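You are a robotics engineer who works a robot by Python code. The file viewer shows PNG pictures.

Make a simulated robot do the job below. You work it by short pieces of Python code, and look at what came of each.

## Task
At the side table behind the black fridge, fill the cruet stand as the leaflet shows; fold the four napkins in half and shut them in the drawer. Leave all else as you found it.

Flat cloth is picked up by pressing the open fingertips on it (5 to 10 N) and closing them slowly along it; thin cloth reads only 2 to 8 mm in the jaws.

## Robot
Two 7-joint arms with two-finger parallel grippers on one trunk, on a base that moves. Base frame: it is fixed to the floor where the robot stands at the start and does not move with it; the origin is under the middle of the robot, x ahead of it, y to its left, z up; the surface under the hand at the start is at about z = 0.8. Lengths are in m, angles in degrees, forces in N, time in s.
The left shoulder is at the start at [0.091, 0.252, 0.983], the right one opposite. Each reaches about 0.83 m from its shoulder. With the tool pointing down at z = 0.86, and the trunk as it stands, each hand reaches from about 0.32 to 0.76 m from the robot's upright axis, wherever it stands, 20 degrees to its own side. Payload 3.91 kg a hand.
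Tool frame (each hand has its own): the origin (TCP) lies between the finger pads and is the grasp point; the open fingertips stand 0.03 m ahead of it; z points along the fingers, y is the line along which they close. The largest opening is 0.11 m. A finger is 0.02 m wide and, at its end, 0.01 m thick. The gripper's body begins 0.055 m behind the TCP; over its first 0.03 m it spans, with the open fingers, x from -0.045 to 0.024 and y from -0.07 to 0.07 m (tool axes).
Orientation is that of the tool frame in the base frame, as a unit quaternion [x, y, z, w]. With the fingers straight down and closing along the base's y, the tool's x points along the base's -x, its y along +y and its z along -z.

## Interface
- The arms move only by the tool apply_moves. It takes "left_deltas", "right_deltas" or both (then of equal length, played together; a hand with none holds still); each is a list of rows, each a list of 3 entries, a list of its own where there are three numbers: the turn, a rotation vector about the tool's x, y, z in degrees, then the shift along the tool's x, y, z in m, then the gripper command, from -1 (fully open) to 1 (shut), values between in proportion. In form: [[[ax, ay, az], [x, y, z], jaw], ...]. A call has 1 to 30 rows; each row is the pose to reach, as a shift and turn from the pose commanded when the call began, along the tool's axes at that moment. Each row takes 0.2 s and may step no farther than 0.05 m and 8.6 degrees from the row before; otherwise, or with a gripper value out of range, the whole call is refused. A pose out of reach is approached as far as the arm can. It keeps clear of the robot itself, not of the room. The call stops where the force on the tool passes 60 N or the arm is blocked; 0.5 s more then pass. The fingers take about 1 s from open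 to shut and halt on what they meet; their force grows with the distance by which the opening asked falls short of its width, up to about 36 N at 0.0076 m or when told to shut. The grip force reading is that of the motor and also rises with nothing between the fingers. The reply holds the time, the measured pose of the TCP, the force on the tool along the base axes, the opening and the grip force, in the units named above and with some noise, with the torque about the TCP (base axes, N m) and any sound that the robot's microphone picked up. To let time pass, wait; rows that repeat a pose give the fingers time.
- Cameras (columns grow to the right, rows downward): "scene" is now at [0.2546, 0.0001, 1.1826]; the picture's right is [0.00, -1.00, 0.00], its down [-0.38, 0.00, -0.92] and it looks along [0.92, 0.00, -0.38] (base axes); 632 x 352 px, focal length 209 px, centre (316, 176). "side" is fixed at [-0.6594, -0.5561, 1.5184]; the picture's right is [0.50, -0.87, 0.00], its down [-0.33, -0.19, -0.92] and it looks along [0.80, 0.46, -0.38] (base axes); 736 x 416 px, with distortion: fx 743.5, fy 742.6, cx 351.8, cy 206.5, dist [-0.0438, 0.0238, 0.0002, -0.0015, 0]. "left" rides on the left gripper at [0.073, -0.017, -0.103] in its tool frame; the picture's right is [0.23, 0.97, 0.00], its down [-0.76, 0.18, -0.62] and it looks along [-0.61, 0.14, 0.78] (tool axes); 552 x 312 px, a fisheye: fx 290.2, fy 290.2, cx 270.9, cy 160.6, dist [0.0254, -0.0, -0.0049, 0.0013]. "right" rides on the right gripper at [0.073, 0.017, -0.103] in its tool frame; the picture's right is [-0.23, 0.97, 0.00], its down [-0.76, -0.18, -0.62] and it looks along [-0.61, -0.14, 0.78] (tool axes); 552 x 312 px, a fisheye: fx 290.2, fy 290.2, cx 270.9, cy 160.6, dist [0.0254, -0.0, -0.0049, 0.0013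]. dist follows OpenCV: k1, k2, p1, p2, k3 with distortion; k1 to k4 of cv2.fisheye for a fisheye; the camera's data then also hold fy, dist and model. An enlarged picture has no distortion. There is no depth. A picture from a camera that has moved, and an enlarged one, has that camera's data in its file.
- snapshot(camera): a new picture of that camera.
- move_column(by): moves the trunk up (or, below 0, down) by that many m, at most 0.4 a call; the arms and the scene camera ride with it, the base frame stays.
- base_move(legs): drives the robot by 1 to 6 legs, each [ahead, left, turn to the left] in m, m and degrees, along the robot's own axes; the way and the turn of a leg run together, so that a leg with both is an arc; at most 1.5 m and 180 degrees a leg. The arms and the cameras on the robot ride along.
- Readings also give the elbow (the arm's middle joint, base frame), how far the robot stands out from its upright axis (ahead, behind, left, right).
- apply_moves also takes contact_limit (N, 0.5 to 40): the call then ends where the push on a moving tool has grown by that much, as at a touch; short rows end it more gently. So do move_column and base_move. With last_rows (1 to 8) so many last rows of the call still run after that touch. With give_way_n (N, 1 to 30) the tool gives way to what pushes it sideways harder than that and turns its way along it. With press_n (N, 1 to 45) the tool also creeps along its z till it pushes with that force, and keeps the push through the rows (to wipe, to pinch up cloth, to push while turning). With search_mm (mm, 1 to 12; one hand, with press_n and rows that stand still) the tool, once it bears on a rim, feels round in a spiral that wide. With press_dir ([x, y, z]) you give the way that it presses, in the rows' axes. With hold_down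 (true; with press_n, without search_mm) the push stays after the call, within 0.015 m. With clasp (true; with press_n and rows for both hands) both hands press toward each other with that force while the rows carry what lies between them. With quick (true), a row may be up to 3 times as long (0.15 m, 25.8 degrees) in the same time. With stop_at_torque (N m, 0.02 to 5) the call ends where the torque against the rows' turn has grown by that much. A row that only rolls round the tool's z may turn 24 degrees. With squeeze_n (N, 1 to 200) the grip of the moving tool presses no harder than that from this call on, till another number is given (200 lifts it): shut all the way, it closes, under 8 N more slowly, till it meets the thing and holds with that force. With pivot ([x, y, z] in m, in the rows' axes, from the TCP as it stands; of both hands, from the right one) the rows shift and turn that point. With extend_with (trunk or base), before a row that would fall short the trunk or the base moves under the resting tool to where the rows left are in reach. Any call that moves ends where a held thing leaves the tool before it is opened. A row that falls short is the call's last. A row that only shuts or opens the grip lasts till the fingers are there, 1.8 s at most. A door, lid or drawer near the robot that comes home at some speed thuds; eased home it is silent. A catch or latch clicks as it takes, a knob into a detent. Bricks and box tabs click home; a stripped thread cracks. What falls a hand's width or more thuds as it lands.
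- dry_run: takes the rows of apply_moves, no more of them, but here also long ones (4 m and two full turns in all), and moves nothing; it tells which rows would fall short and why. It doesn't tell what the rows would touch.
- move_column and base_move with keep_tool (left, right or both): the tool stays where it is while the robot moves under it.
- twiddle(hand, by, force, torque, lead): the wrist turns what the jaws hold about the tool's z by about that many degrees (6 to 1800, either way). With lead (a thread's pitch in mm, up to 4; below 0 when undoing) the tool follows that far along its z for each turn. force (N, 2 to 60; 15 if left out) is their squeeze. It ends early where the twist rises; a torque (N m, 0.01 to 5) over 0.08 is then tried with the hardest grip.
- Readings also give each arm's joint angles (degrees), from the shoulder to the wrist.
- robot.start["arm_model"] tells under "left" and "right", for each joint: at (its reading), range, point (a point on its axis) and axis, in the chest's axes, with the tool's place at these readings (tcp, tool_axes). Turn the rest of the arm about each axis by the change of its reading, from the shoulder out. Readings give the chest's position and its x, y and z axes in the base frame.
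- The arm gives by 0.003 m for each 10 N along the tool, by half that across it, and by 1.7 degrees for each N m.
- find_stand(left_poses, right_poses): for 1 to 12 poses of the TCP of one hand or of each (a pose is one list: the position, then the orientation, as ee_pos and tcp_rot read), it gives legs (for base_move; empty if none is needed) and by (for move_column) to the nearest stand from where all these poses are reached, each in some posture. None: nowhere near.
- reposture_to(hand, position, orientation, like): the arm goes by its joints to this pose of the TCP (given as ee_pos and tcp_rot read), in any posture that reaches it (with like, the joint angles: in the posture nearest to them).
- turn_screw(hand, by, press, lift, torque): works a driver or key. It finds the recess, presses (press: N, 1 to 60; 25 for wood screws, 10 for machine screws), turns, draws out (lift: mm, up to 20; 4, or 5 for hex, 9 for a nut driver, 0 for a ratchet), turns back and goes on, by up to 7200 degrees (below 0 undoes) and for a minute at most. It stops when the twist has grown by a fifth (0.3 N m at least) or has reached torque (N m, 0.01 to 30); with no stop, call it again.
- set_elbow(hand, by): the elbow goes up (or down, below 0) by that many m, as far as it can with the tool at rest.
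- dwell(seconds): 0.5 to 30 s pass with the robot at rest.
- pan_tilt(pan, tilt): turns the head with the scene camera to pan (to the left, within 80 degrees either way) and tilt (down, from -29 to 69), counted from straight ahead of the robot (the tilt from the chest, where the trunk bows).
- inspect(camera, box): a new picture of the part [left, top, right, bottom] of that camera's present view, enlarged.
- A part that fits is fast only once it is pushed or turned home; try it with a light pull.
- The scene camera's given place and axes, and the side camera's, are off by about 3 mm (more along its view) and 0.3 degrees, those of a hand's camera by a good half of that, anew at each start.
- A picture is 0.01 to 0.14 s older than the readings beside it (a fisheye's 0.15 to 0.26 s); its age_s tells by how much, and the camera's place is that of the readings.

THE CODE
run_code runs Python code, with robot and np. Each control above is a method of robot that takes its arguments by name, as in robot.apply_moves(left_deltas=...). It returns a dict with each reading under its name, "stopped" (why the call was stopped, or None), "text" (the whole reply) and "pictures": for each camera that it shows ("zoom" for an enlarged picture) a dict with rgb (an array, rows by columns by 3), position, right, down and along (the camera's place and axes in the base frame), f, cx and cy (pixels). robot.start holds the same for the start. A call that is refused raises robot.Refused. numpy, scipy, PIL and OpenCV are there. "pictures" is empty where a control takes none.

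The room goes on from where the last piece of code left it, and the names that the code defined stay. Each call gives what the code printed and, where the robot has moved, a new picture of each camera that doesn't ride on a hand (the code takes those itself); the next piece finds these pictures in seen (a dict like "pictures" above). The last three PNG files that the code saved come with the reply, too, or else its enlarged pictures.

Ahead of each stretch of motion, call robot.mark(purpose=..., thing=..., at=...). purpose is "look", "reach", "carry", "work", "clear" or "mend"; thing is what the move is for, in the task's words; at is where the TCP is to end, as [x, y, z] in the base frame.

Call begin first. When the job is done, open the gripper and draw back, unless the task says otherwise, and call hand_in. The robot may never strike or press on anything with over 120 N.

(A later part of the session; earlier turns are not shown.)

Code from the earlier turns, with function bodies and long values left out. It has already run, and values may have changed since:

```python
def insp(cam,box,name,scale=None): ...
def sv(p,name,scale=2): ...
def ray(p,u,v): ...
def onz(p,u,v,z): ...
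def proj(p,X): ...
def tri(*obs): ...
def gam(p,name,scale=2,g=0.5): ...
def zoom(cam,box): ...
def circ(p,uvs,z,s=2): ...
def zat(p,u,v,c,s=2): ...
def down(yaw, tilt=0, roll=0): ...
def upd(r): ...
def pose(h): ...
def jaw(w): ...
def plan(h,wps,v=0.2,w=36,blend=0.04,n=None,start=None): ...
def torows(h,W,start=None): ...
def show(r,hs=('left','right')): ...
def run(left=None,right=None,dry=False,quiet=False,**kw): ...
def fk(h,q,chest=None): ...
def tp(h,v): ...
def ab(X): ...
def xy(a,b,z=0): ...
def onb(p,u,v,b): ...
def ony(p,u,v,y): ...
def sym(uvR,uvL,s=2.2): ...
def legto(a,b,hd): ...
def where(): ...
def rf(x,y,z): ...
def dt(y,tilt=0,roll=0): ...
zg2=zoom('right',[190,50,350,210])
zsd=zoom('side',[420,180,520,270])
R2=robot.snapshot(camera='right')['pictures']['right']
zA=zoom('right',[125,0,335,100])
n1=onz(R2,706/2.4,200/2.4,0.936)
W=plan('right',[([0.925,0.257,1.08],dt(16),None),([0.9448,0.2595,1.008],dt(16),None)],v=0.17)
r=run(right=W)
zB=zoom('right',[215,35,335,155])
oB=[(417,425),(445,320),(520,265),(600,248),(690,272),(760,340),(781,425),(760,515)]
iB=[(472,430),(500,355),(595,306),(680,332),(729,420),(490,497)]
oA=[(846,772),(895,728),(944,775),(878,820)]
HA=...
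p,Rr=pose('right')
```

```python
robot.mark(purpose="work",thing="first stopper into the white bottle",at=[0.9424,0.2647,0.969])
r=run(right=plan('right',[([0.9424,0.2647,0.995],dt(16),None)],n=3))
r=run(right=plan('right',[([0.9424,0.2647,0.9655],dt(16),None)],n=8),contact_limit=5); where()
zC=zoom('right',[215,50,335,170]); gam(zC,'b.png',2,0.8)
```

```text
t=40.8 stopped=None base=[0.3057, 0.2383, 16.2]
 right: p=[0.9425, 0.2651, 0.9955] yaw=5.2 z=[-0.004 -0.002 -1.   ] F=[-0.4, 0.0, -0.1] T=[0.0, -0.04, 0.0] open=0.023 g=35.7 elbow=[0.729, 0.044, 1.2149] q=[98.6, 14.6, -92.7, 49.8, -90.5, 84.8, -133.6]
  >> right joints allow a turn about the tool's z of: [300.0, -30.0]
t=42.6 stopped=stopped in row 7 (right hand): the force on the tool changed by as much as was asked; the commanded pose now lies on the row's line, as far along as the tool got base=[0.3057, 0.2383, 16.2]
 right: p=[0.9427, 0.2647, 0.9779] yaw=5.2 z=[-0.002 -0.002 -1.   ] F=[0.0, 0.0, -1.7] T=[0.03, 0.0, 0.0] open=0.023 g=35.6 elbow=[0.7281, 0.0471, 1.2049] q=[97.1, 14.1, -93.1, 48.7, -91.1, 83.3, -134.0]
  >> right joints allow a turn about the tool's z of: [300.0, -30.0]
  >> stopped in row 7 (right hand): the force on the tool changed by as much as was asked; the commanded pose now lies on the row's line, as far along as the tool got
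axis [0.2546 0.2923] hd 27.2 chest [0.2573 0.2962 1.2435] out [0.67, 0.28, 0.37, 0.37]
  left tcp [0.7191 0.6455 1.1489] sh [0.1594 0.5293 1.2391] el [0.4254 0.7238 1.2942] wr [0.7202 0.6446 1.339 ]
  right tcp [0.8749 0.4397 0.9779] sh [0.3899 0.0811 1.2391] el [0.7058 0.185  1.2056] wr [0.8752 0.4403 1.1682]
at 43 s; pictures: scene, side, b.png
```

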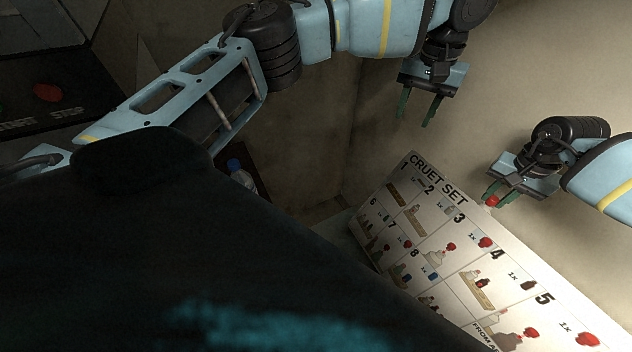

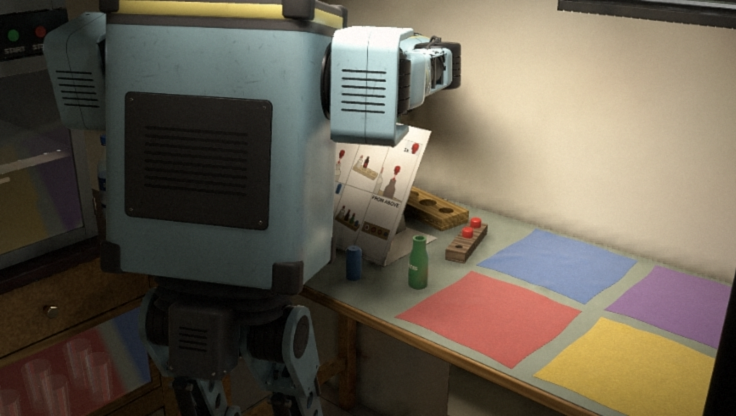

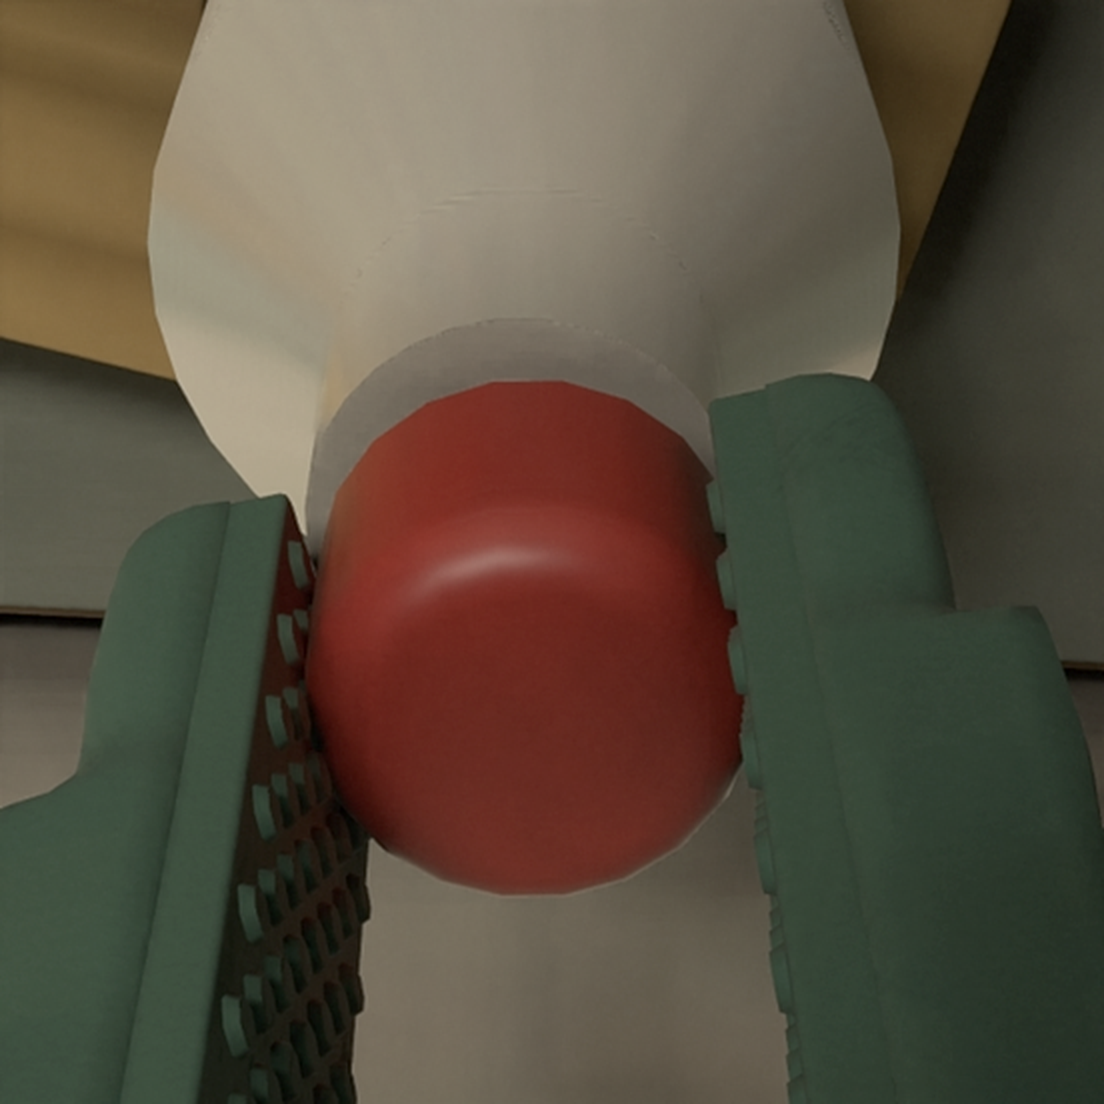

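```python
r=upd(robot.apply_moves(right_deltas=[[[0,0,0],[0,0,0],1]]*4,press_n=25)); show(r,['right'])
zD=zoom('right',[215,50,335,170]); gam(zD,'b.png',2,0.8)
zs2=zoom('scene',[460,175,530,225]); gam(zs2,'a.png',2,0.8)
```

```text
t=43.7 stopped=None base=[0.3057, 0.2383, 16.2]
 right: p=[0.9429, 0.2653, 0.9692] yaw=5.0 z=[ 0.002  0.    -1.   ] F=[0.4, -1.3, 14.8] T=[-0.02, 0.02, 0.0] open=0.023 g=37.0 elbow=[0.727, 0.0488, 1.1998] q=[96.2, 13.7, -93.2, 47.8, -91.5, 82.3, -134.4]
  >> left_mean force: [-0.22, -0.06, 0.07]
  >> right_mean force: [0.01, -1.01, 11.31]
  >> right joints allow a turn about the tool's z of: [300.0, -30.0]
at 44 s; pictures: scene, side, b.png, a.png
```

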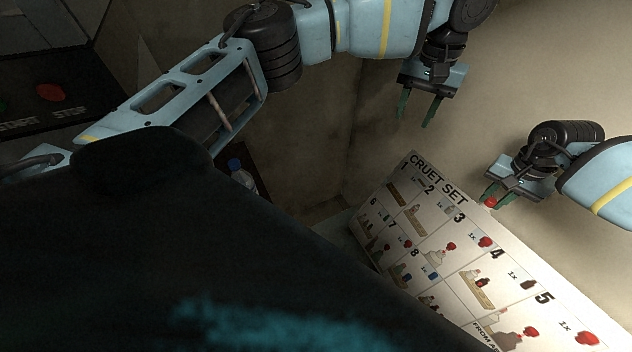

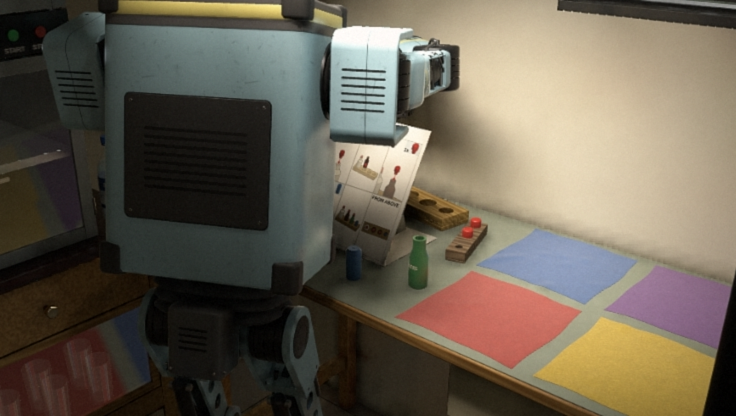

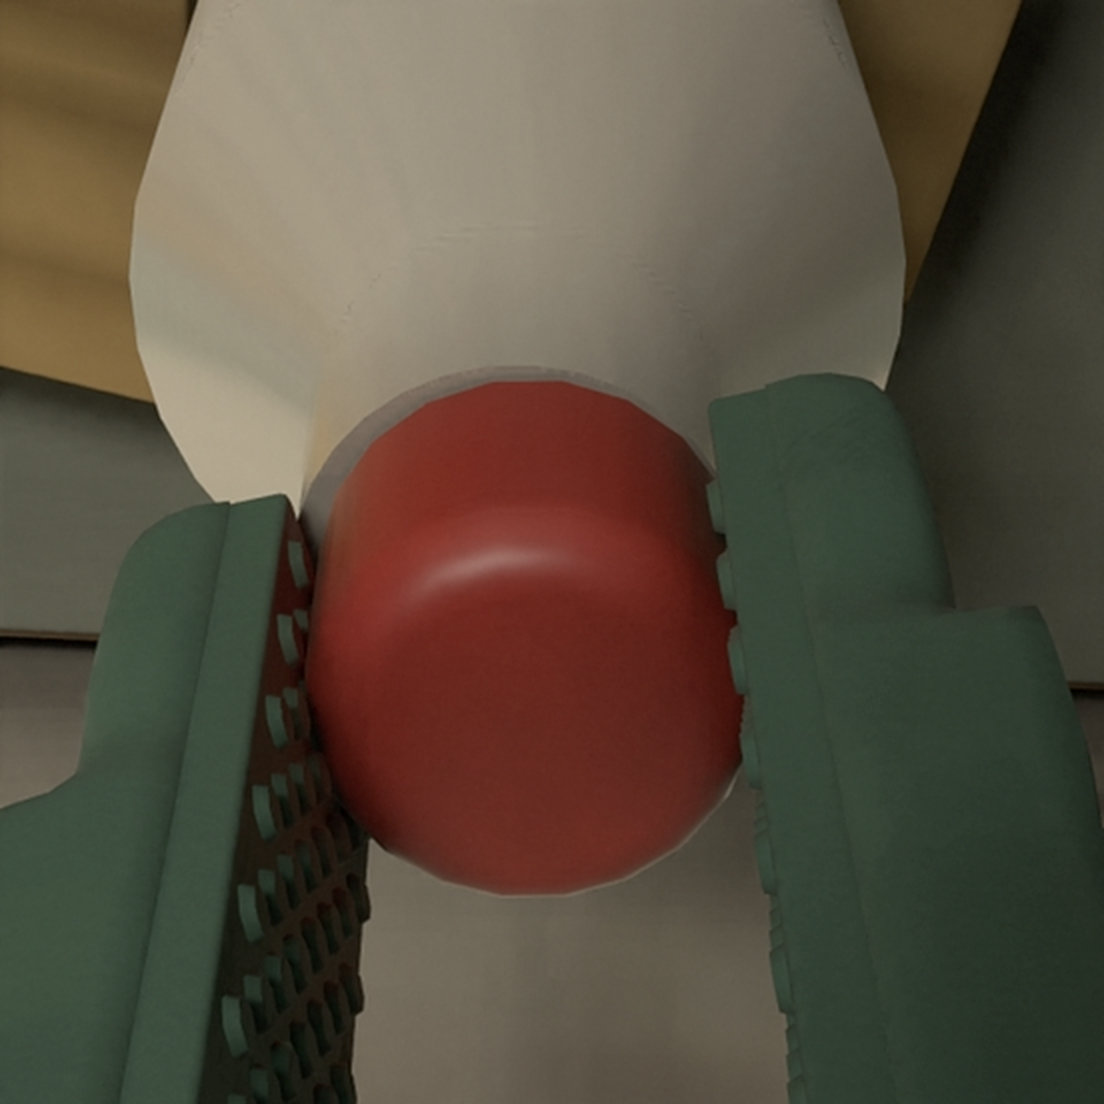

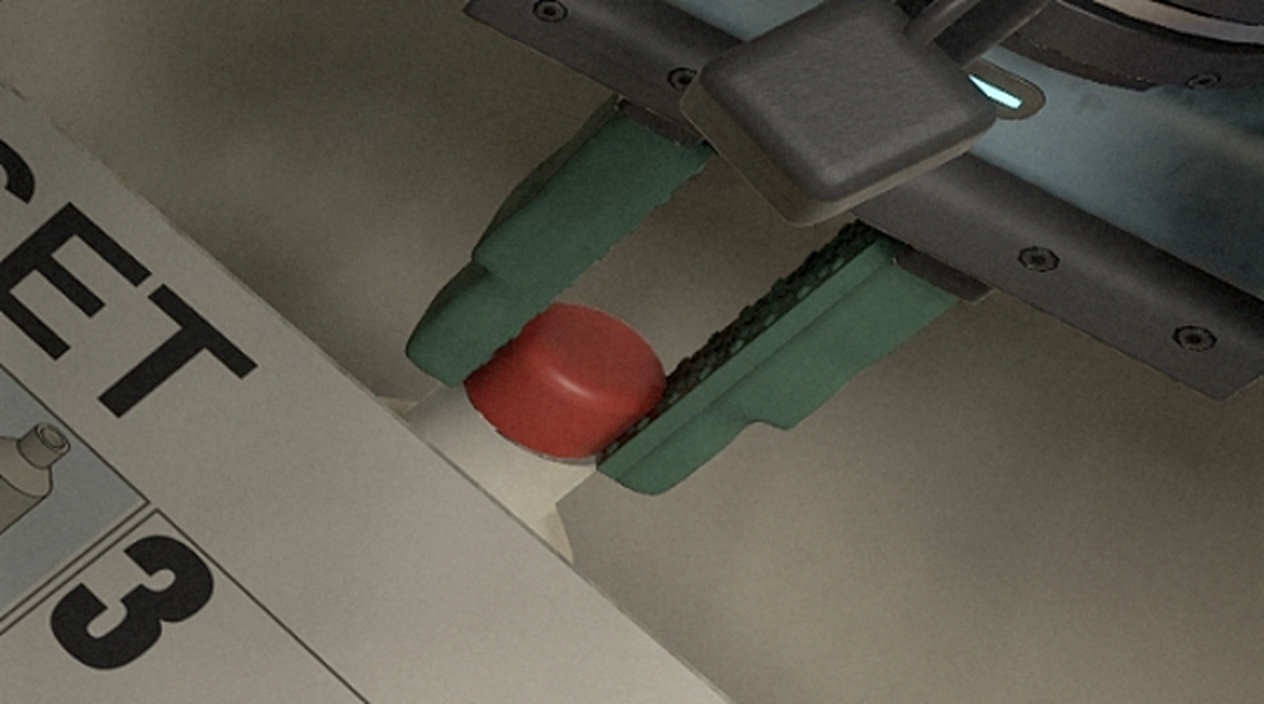

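```python
r=upd(robot.apply_moves(right_deltas=[[[0,0,0],[0,0,0],1]]*6,press_n=30)); show(r,['right'])
zD=zoom('right',[215,50,335,170]); gam(zD,'b.png',2,0.8)
```

```text
t=45.1 stopped=None base=[0.3057, 0.2383, 16.2]
 right: p=[0.9429, 0.2655, 0.969] yaw=5.0 z=[ 0.004  0.002 -1.   ] F=[-0.6, -3.0, 30.0] T=[-0.04, 0.1, 0.0] open=0.023 g=35.7 elbow=[0.727, 0.0511, 1.2] q=[96.0, 13.5, -93.1, 47.2, -91.6, 82.1, -134.8]
  >> left_mean force: [-0.21, 0.09, 0.13]
  >> right_mean force: [-0.39, -2.5, 27.5]
  >> right joints allow a turn about the tool's z of: [300.0, -30.0]
at 45 s; pictures: scene, side, b.png
```

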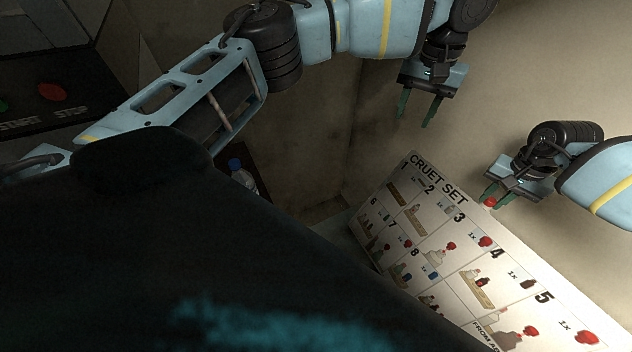

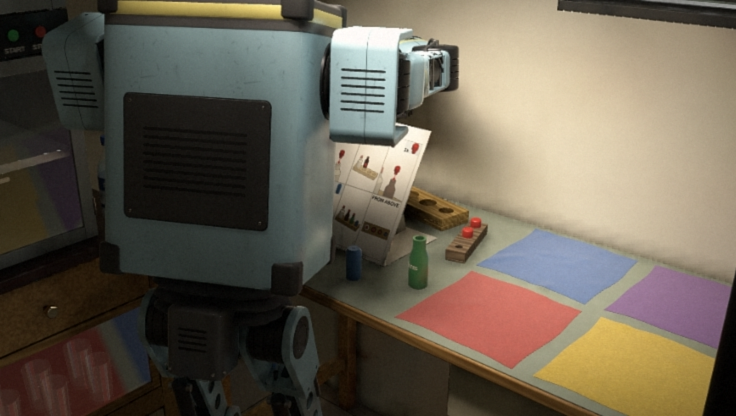

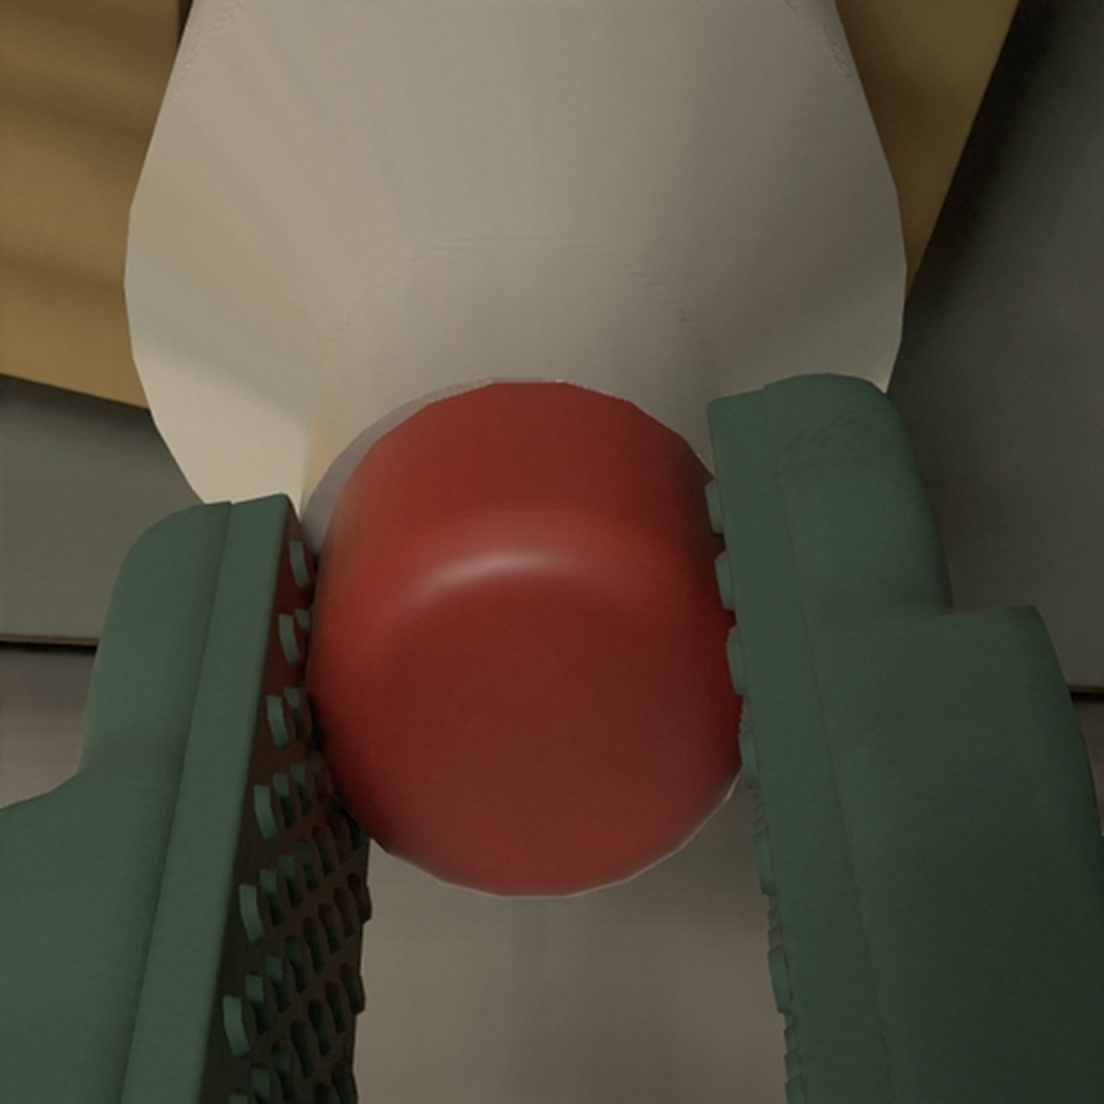

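```python
r=upd(robot.apply_moves(right_deltas=[[[0,0,0],[0,0,-0.005],1],[[0,0,0],[0,0,-0.009],1],[[0,0,0],[0,0,-0.011],1]])); show(r,['right'])
zD=zoom('right',[215,50,335,170]); gam(zD,'b.png',1,0.8)
```

```text
t=45.9 stopped=None base=[0.3057, 0.2383, 16.2]
 right: p=[0.9431, 0.2655, 0.9691] yaw=5.2 z=[ 0.002  0.004 -1.   ] F=[-0.2, -0.4, 6.9] T=[0.15, -0.01, -0.01] open=0.023 g=36.1 elbow=[0.7279, 0.0479, 1.2002] q=[96.3, 14.0, -93.1, 48.3, -91.5, 82.2, -134.2]
  >> right joints allow a turn about the tool's z of: [300.0, -30.0]
at 46 s; pictures: scene, side, b.png
```

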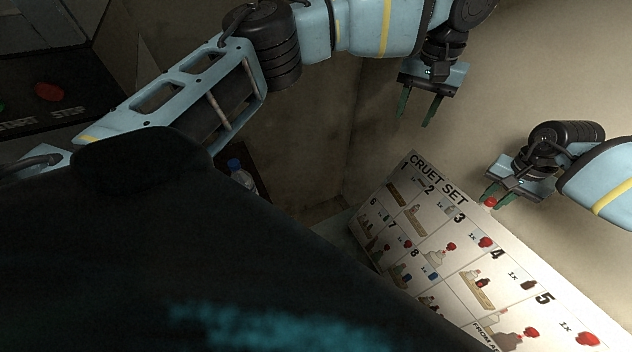

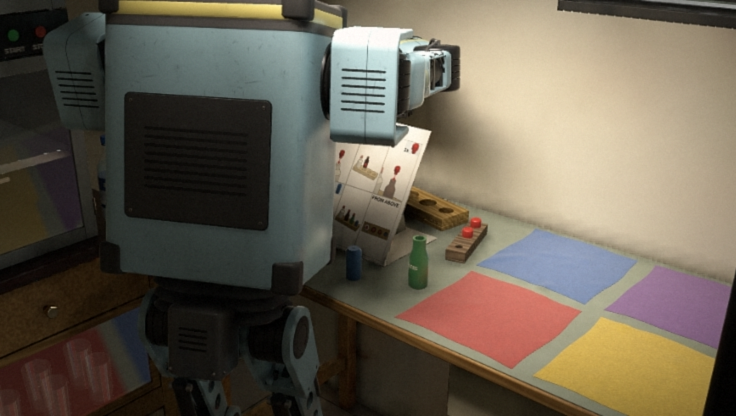

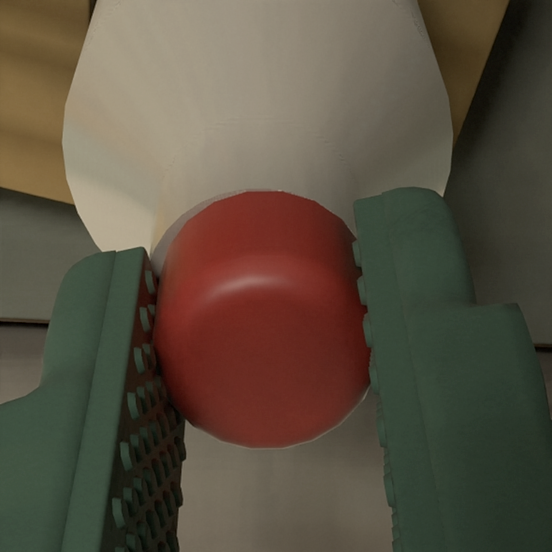

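```python
r=upd(robot.apply_moves(right_deltas=[[[0,0,0],[0,0,-0.004],1],[[0,0,0],[0,0,-0.0075],1]])); show(r,['right'])
zD=zoom('right',[215,50,335,170]); gam(zD,'b.png',1,0.8)
```

```text
t=46.8 stopped=None base=[0.3057, 0.2383, 16.2]
 right: p=[0.9424, 0.2649, 0.9728] yaw=5.0 z=[-0.002 -0.002 -1.   ] F=[0.1, 0.3, -2.0] T=[-0.03, 0.01, -0.02] open=0.0227 g=36.3 elbow=[0.728, 0.0468, 1.2029] q=[96.6, 14.1, -93.1, 48.6, -91.4, 82.8, -134.1]
  >> right joints allow a turn about the tool's z of: [300.0, -30.0]
at 47 s; pictures: scene, side, b.png
```

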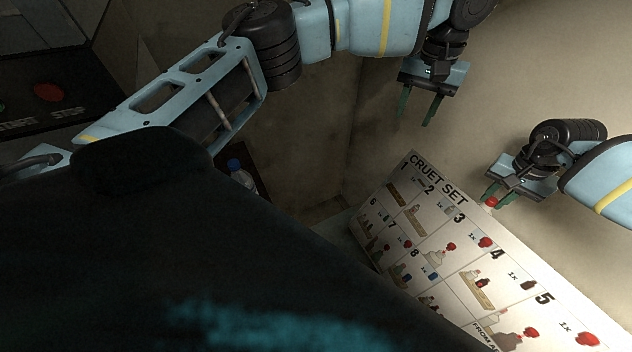

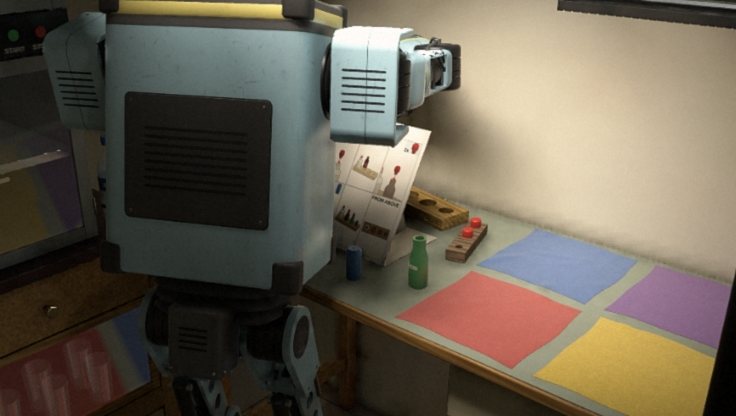

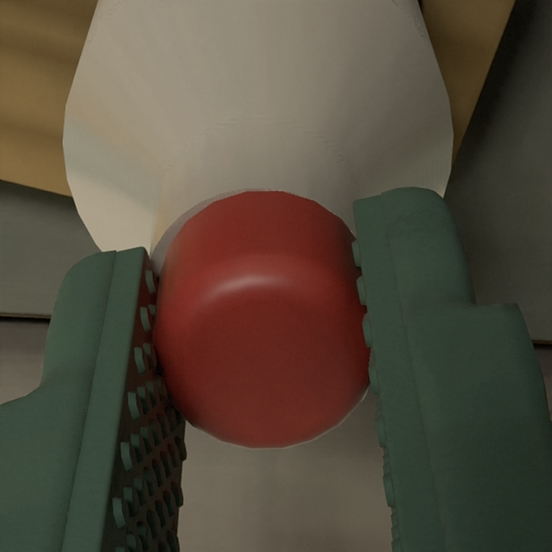

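```python
p,Rr=pose('right')
robot.mark(purpose="clear",thing="first stopper",at=list(xy(0.66,0.36,1.15)))
q=np.array([p[0],p[1],0.9688])
r=run(right=[(q,Rr,1.0),(q,Rr,jaw(0.045))],quiet=True)
W=plan('right',[(q+[0,0,0.06],None,None),(xy(0.82,0.42,1.15),None,None),(xy(0.64,0.355,1.15),dt(22),jaw(0.055))],v=0.2)
r=run(right=W)
brown=np.array([0.522,0.2235]); print(ab(brown))
robot.mark(purpose="reach",thing="brown bottle",at=[brown[0],brown[1],0.928])
r=upd(robot.base_move(legs=[legto(0.155,0.265,27)])); where()
W=plan('right',[([brown[0]+0.01,brown[1],1.06],dt(22),None),([brown[0],brown[1],0.965],dt(22),None)],v=0.18)
run(right=W,dry=True)
```

```text
t=51.6 stopped=None base=[0.3057, 0.2383, 16.2]
 right: p=[0.6956, 0.2261, 1.1503] yaw=10.7 z=[-0.002 -0.002 -1.   ] F=[0.0, -0.1, -0.1] T=[0.02, 0.0, 0.0] open=0.0549 g=0.1 elbow=[0.717, -0.078, 1.294] q=[112.8, 35.5, -83.1, 117.4, -76.6, 97.5, -91.2]
  >> right joints allow a turn about the tool's z of: [270.0, -80.0]
[0.4698 0.319 ]
axis [0.1491 0.2617] hd 27.1 chest [0.1577 0.2688 1.2437] out [0.63, 0.28, 0.37, 0.49]
  left tcp [0.6201 0.617  1.1482] sh [0.0604 0.5021 1.2394] el [0.3269 0.696  1.294 ] wr [0.6217 0.6167 1.3385]
  right tcp [0.5404 0.3261 1.1498] sh [0.2898 0.0533 1.2393] el [0.6189 0.0306 1.2931] wr [0.5409 0.3256 1.3402]
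every row is in reach
at 53 s; pictures: scene, side
```

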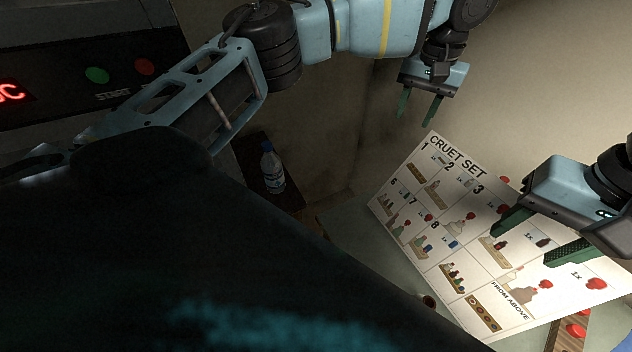

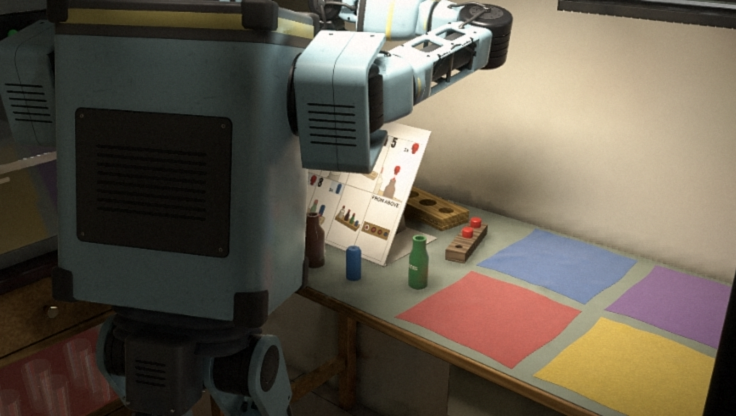

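```python
r=run(right=W); where()
zr=zoom('right',[190,10,350,170]); gam(zr,'a.png',2,0.7)
```

```text
t=55.3 stopped=None base=[0.1961, 0.2284, 16.1]
 right: p=[0.5207, 0.2231, 0.9653] yaw=10.9 z=[ 0.002  0.004 -1.   ] F=[0.1, -0.2, 0.0] T=[0.02, 0.01, 0.01] open=0.0549 g=0.1 elbow=[0.6181, -0.068, 1.1939] q=[94.6, 32.2, -98.9, 128.9, -103.7, 84.0, -76.9]
  >> right joints allow a turn about the tool's z of: [260.0, -90.0]
axis [0.1489 0.2616] hd 27.1 chest [0.1564 0.2687 1.2439] out [0.63, 0.28, 0.37, 0.47]
  left tcp [0.6194 0.6169 1.149 ] sh [0.0591 0.5019 1.2396] el [0.3256 0.6958 1.2946] wr [0.6204 0.6165 1.3393]
  right tcp [0.4686 0.3184 0.9653] sh [0.2885 0.0532 1.2395] el [0.6196 0.0514 1.1937] wr [0.4684 0.3178 1.1553]
at 55 s; pictures: scene, side, a.png
```

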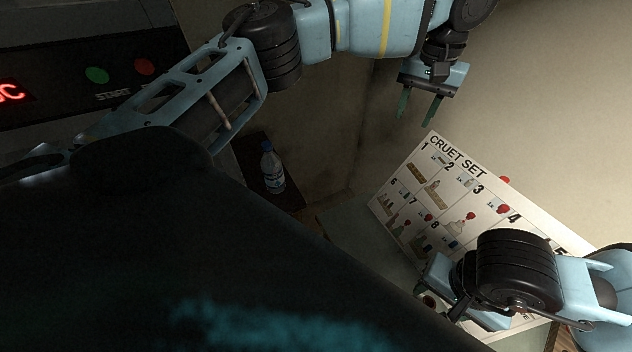

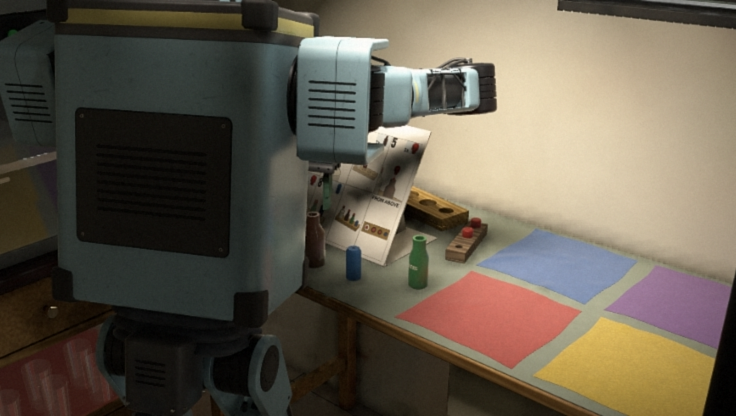

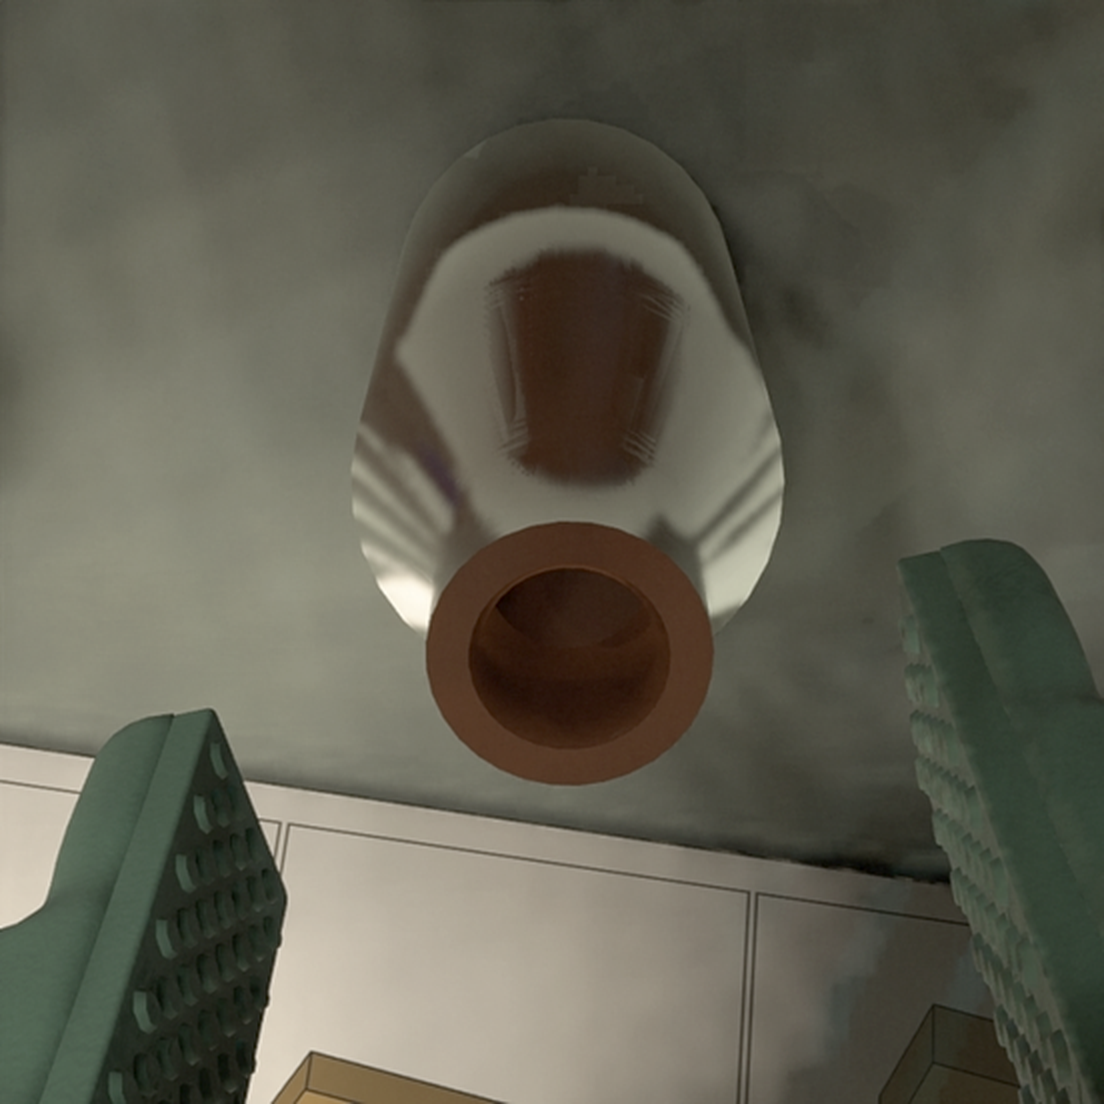

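```python
for z in (0.913,0.916,0.919): print(z,circ(zr,[(426,655),(470,558),(568,521),(670,558),(714,652),(670,750),(568,785),(468,748)],z))
print(circ(zr,[(415,215),(455,160),(520,124),(575,118),(640,137),(700,188),(722,225)],0.8))
```

```text
0.913 (array([0.523 , 0.2237]), np.float64(0.0138), 0.0001)
0.916 (array([0.5215, 0.2237]), np.float64(0.0135), 0.0001)
0.919 (array([0.52  , 0.2237]), np.float64(0.0132), 0.0001)
(array([0.523, 0.224]), np.float64(0.0245), 0.0001)
at 55 s; pictures: none, as the robot has not moved
```

```python
W=plan('right',[([0.5232,0.2239,0.945],dt(22),jaw(0.048)),([0.5232,0.2239,0.9275],dt(22),jaw(0.041))],v=0.09,blend=0.01)
W+=[(W[-1][0],W[-1][1],1.0)]
r=run(right=W); zgrip=pose('right')[0][2]
robot.mark(purpose="carry",thing="brown bottle",at=[0.9115,0.1932,0.94])
p,Rr=pose('right')
W=plan('right',[(p+[0,0,0.08],None,None),(xy(0.55,0.325,1.245),dt(20),None),(xy(0.72,0.33,1.245),dt(16),None)],v=0.2,blend=0.035)
run(right=W,dry=True)
for w in W: print(ab(w[0]),end=' ')
zg=zoom('right',[190,10,350,170]); gam(zg,'a.png',1.5,0.7)
```

```text
t=57.1 stopped=None base=[0.1961, 0.2284, 16.1]
 right: p=[0.5238, 0.2243, 0.9276] yaw=10.9 z=[-0.004 -0.002 -1.   ] F=[0.0, 0.5, -0.2] T=[0.09, 0.0, 0.0] open=0.0255 g=35.6 elbow=[0.615, -0.065, 1.172] q=[90.8, 31.5, -101.9, 125.7, -108.6, 81.6, -78.2]
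  >> right joints allow a turn about the tool's z of: [260.0, -100.0]
every row is in reach
[0.4714 0.3201 0.9446] [0.4715 0.3201 0.9767] [0.4756 0.3204 1.0137] [0.4854 0.321  1.0499] [0.4973 0.3217 1.0857] [0.5091 0.3225 1.1216] [0.521  0.3232 1.1574] [0.5329 0.3239 1.1932] [0.5469 0.3247 1.2261] [0.5724 0.3256 1.243 ] [0.6087 0.3267 1.245 ] [0.6464 0.3278 1.245 ] [0.6842 0.3289 1.245 ] [0.7087 0.3297 1.245 ] [0.72  0.33  1.245]
at 57 s; pictures: scene, side, a.png
```

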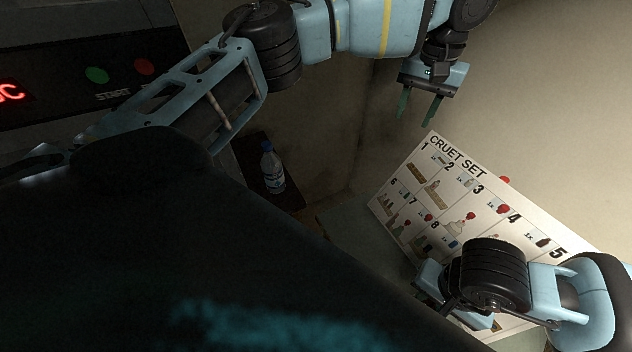

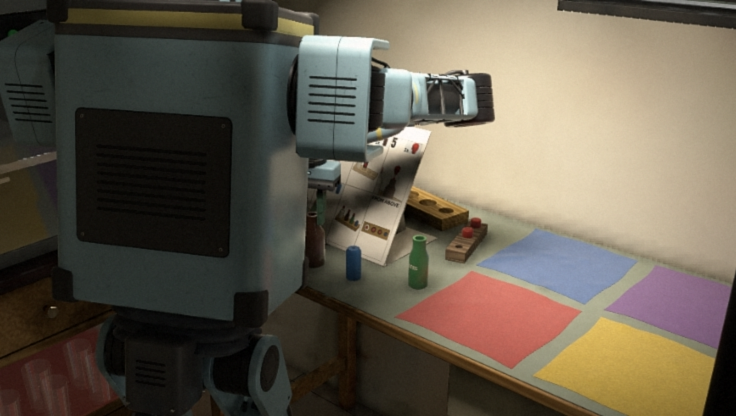

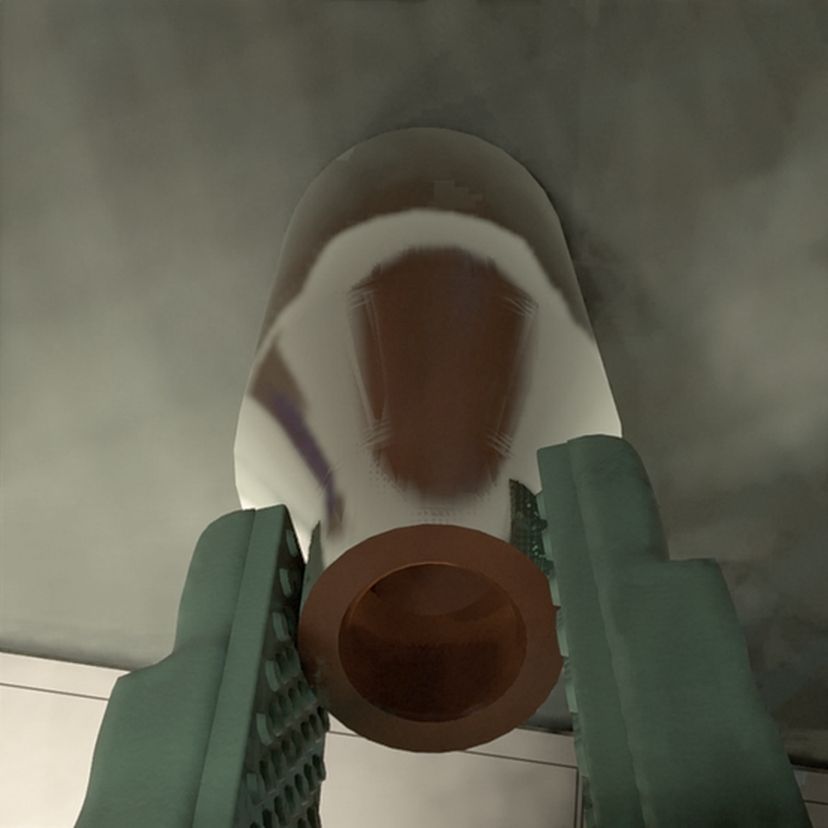

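```python
r=run(right=W)
r=upd(robot.base_move(legs=[legto(0.208,0.27,27)])); where()
H2=np.array([0.9118,0.192])
W=plan('right',[([H2[0]-0.02,H2[1],1.15],dt(16),None),([H2[0],H2[1],1.05],dt(16),None),([H2[0],H2[1],0.98],dt(16),None)],v=0.17)
run(right=W,dry=True)
```

```text
t=60.6 stopped=None base=[0.1961, 0.2284, 16.1]
 right: p=[0.769, 0.1881, 1.2454] yaw=5.4 z=[ 0.004 -0.006 -1.   ] F=[-0.1, 0.1, -1.4] T=[-0.01, 0.0, 0.0] open=0.0255 g=36.0 elbow=[0.6051, -0.0581, 1.3471] q=[122.8, 29.7, -89.2, 73.7, -76.0, 105.4, -123.3]
  >> right joints allow a turn about the tool's z of: [310.0, -50.0]
axis [0.2178 0.274 ] hd 26.9 chest [0.2129 0.2767 1.2446] out [0.63, 0.28, 0.37, 0.46]
  left tcp [0.6774 0.6244 1.1502] sh [0.116  0.5101 1.2402] el [0.3831 0.7031 1.2956] wr [0.6779 0.6238 1.3404]
  right tcp [0.7759 0.3386 1.2464] sh [0.3447 0.061  1.2404] el [0.6613 0.0659 1.3474] wr [0.7746 0.3389 1.4363]
every row is in reach
at 62 s; pictures: scene, side
```

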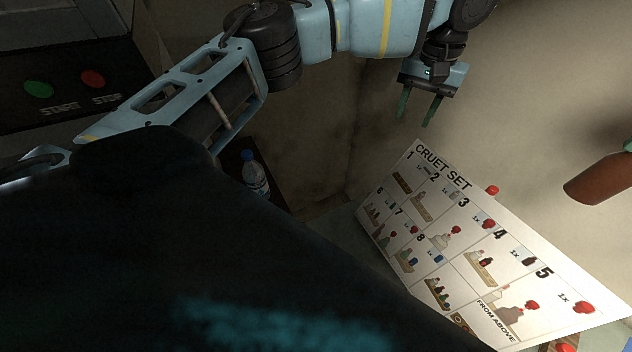

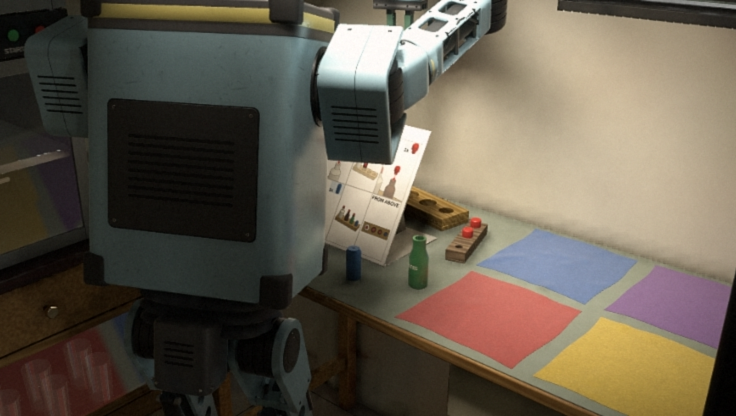

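```python
r=run(right=W); where()
zz=zoom('right',[205,0,345,100]); gam(zz,'a.png',2,0.6)
```

```text
t=64.8 stopped=None base=[0.2663, 0.2274, 15.9]
 right: p=[0.9132, 0.1923, 0.9789] yaw=5.0 z=[ 0.    -0.002 -1.   ] F=[0.0, 0.1, -1.4] T=[-0.01, 0.0, 0.01] open=0.0255 g=36.4 elbow=[0.685, -0.0098, 1.2122] q=[97.8, 21.9, -95.4, 53.0, -89.2, 81.9, -137.8]
  >> right joints allow a turn about the tool's z of: [310.0, -30.0]
axis [0.218 0.274] hd 26.9 chest [0.2147 0.2773 1.2444] out [0.67, 0.28, 0.37, 0.42]
  left tcp [0.6794 0.625  1.1499] sh [0.1178 0.5107 1.2401] el [0.385  0.7037 1.295 ] wr [0.6801 0.6254 1.3395]
  right tcp [0.8597 0.363  0.9789] sh [0.3465 0.0616 1.2401] el [0.6742 0.1203 1.2118] wr [0.8598 0.3631 1.1683]
at 65 s; pictures: scene, side, a.png
```

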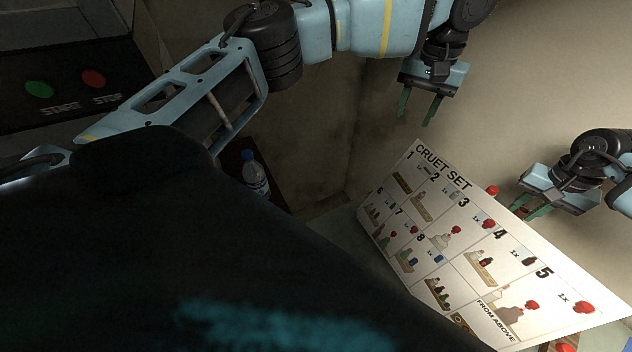

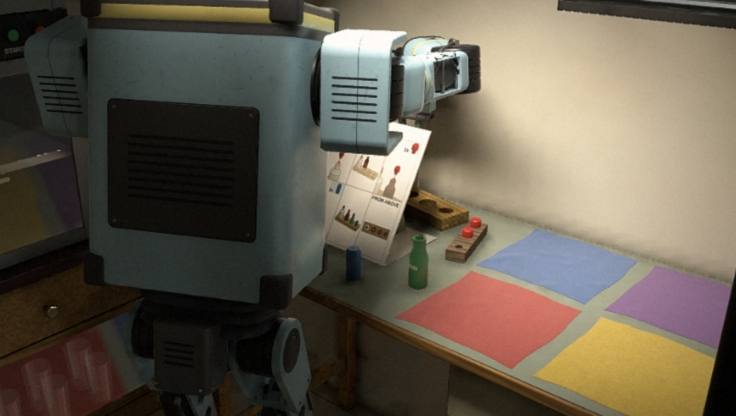

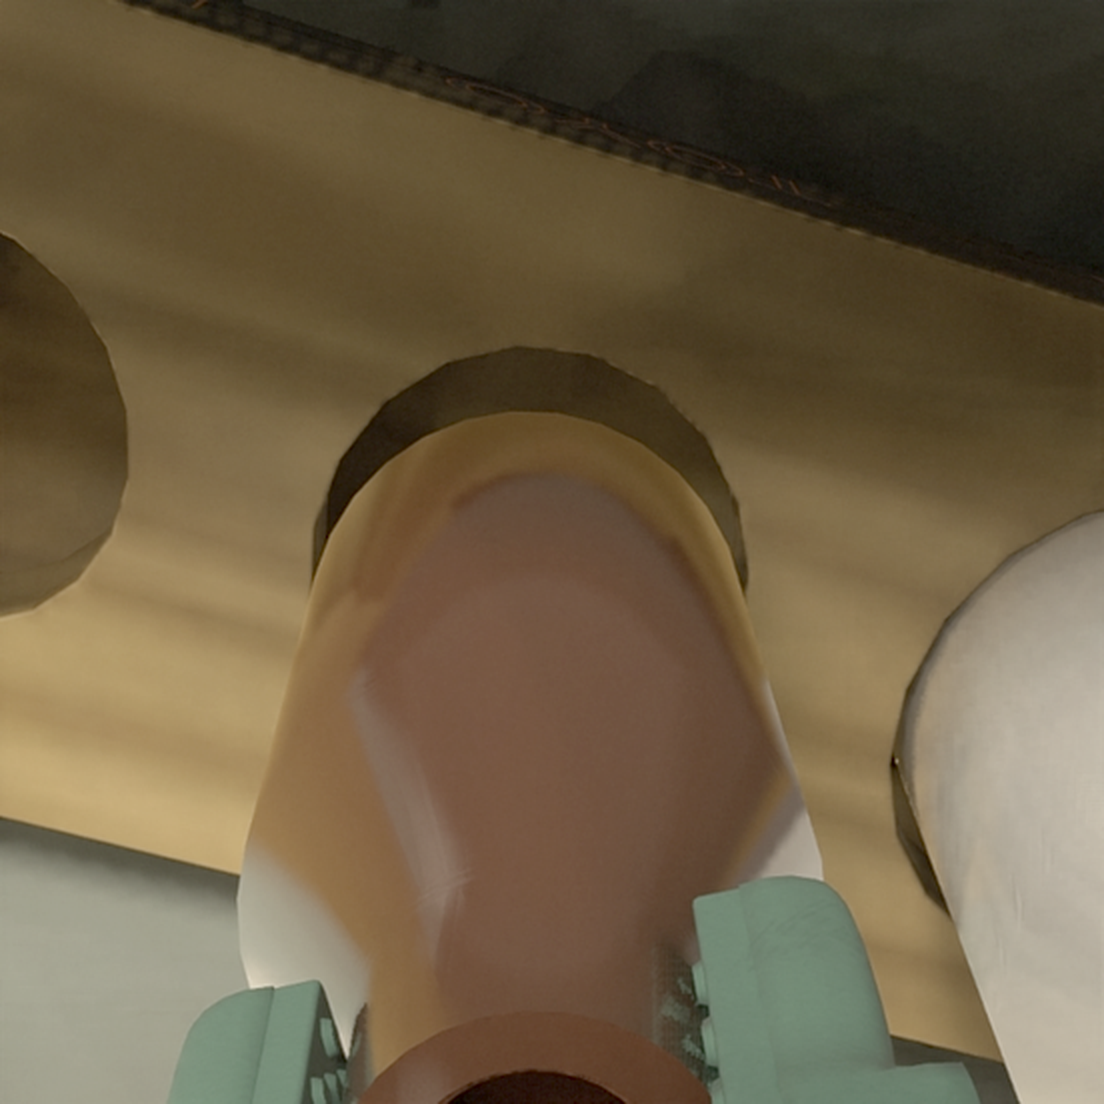

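```python
p,Rr=pose('right')
hc=circ(zz,[(314,530),(336,462),(382,404),(445,364),(520,346),(595,354),(660,388),(710,442),(740,510),(748,580)],0.8302)
bc=circ(zz,[(328,540),(365,483),(425,435),(500,412),(570,414),(640,442),(695,490),(730,545)],p[2]-0.1285)
print(hc,bc,p,tp('right',[0,0,0.1285]))
tgt=p[:2]+hc[0]-bc[0]+(tp('right',[0,0,0.1285])-p)[:2]; print(tgt)
assert np.linalg.norm(tgt-p[:2])<0.004
W=plan('right',[([tgt[0],tgt[1],0.968],dt(16),None),([tgt[0],tgt[1],0.932],None,None)],n=8,blend=0.003)
r=run(right=W,contact_limit=4)
zz=zoom('right',[130,0,370,200]); gam(zz,'a.png',1.5,0.6)
```

```text
(array([0.9134, 0.1925]), np.float64(0.0264), 0.0002) (array([0.9141, 0.1921]), np.float64(0.0248), 0.0001) [0.9132 0.1923 0.9789] [0.9132 0.192  0.8504]
[0.9125 0.1924]
t=67.3 stopped=stopped in row 8 (right hand): the force on the tool changed by as much as was asked; the commanded pose now lies on the row's line, as far along as the tool got base=[0.2663, 0.2274, 15.9]
 right: p=[0.9122, 0.1926, 0.9399] yaw=5.0 z=[ 0.    -0.002 -1.   ] F=[0.2, -0.2, -0.1] T=[0.02, 0.04, 0.0] open=0.0255 g=35.7 elbow=[0.6819, -0.003, 1.1922] q=[94.3, 20.5, -96.0, 50.3, -90.3, 78.5, -138.8]
  >> right joints allow a turn about the tool's z of: [310.0, -30.0]
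  >> stopped in row 8 (right hand): the force on the tool changed by as much as was asked; the commanded pose now lies on the row's line, as far along as the tool got
at 67 s; pictures: scene, side, a.png
```

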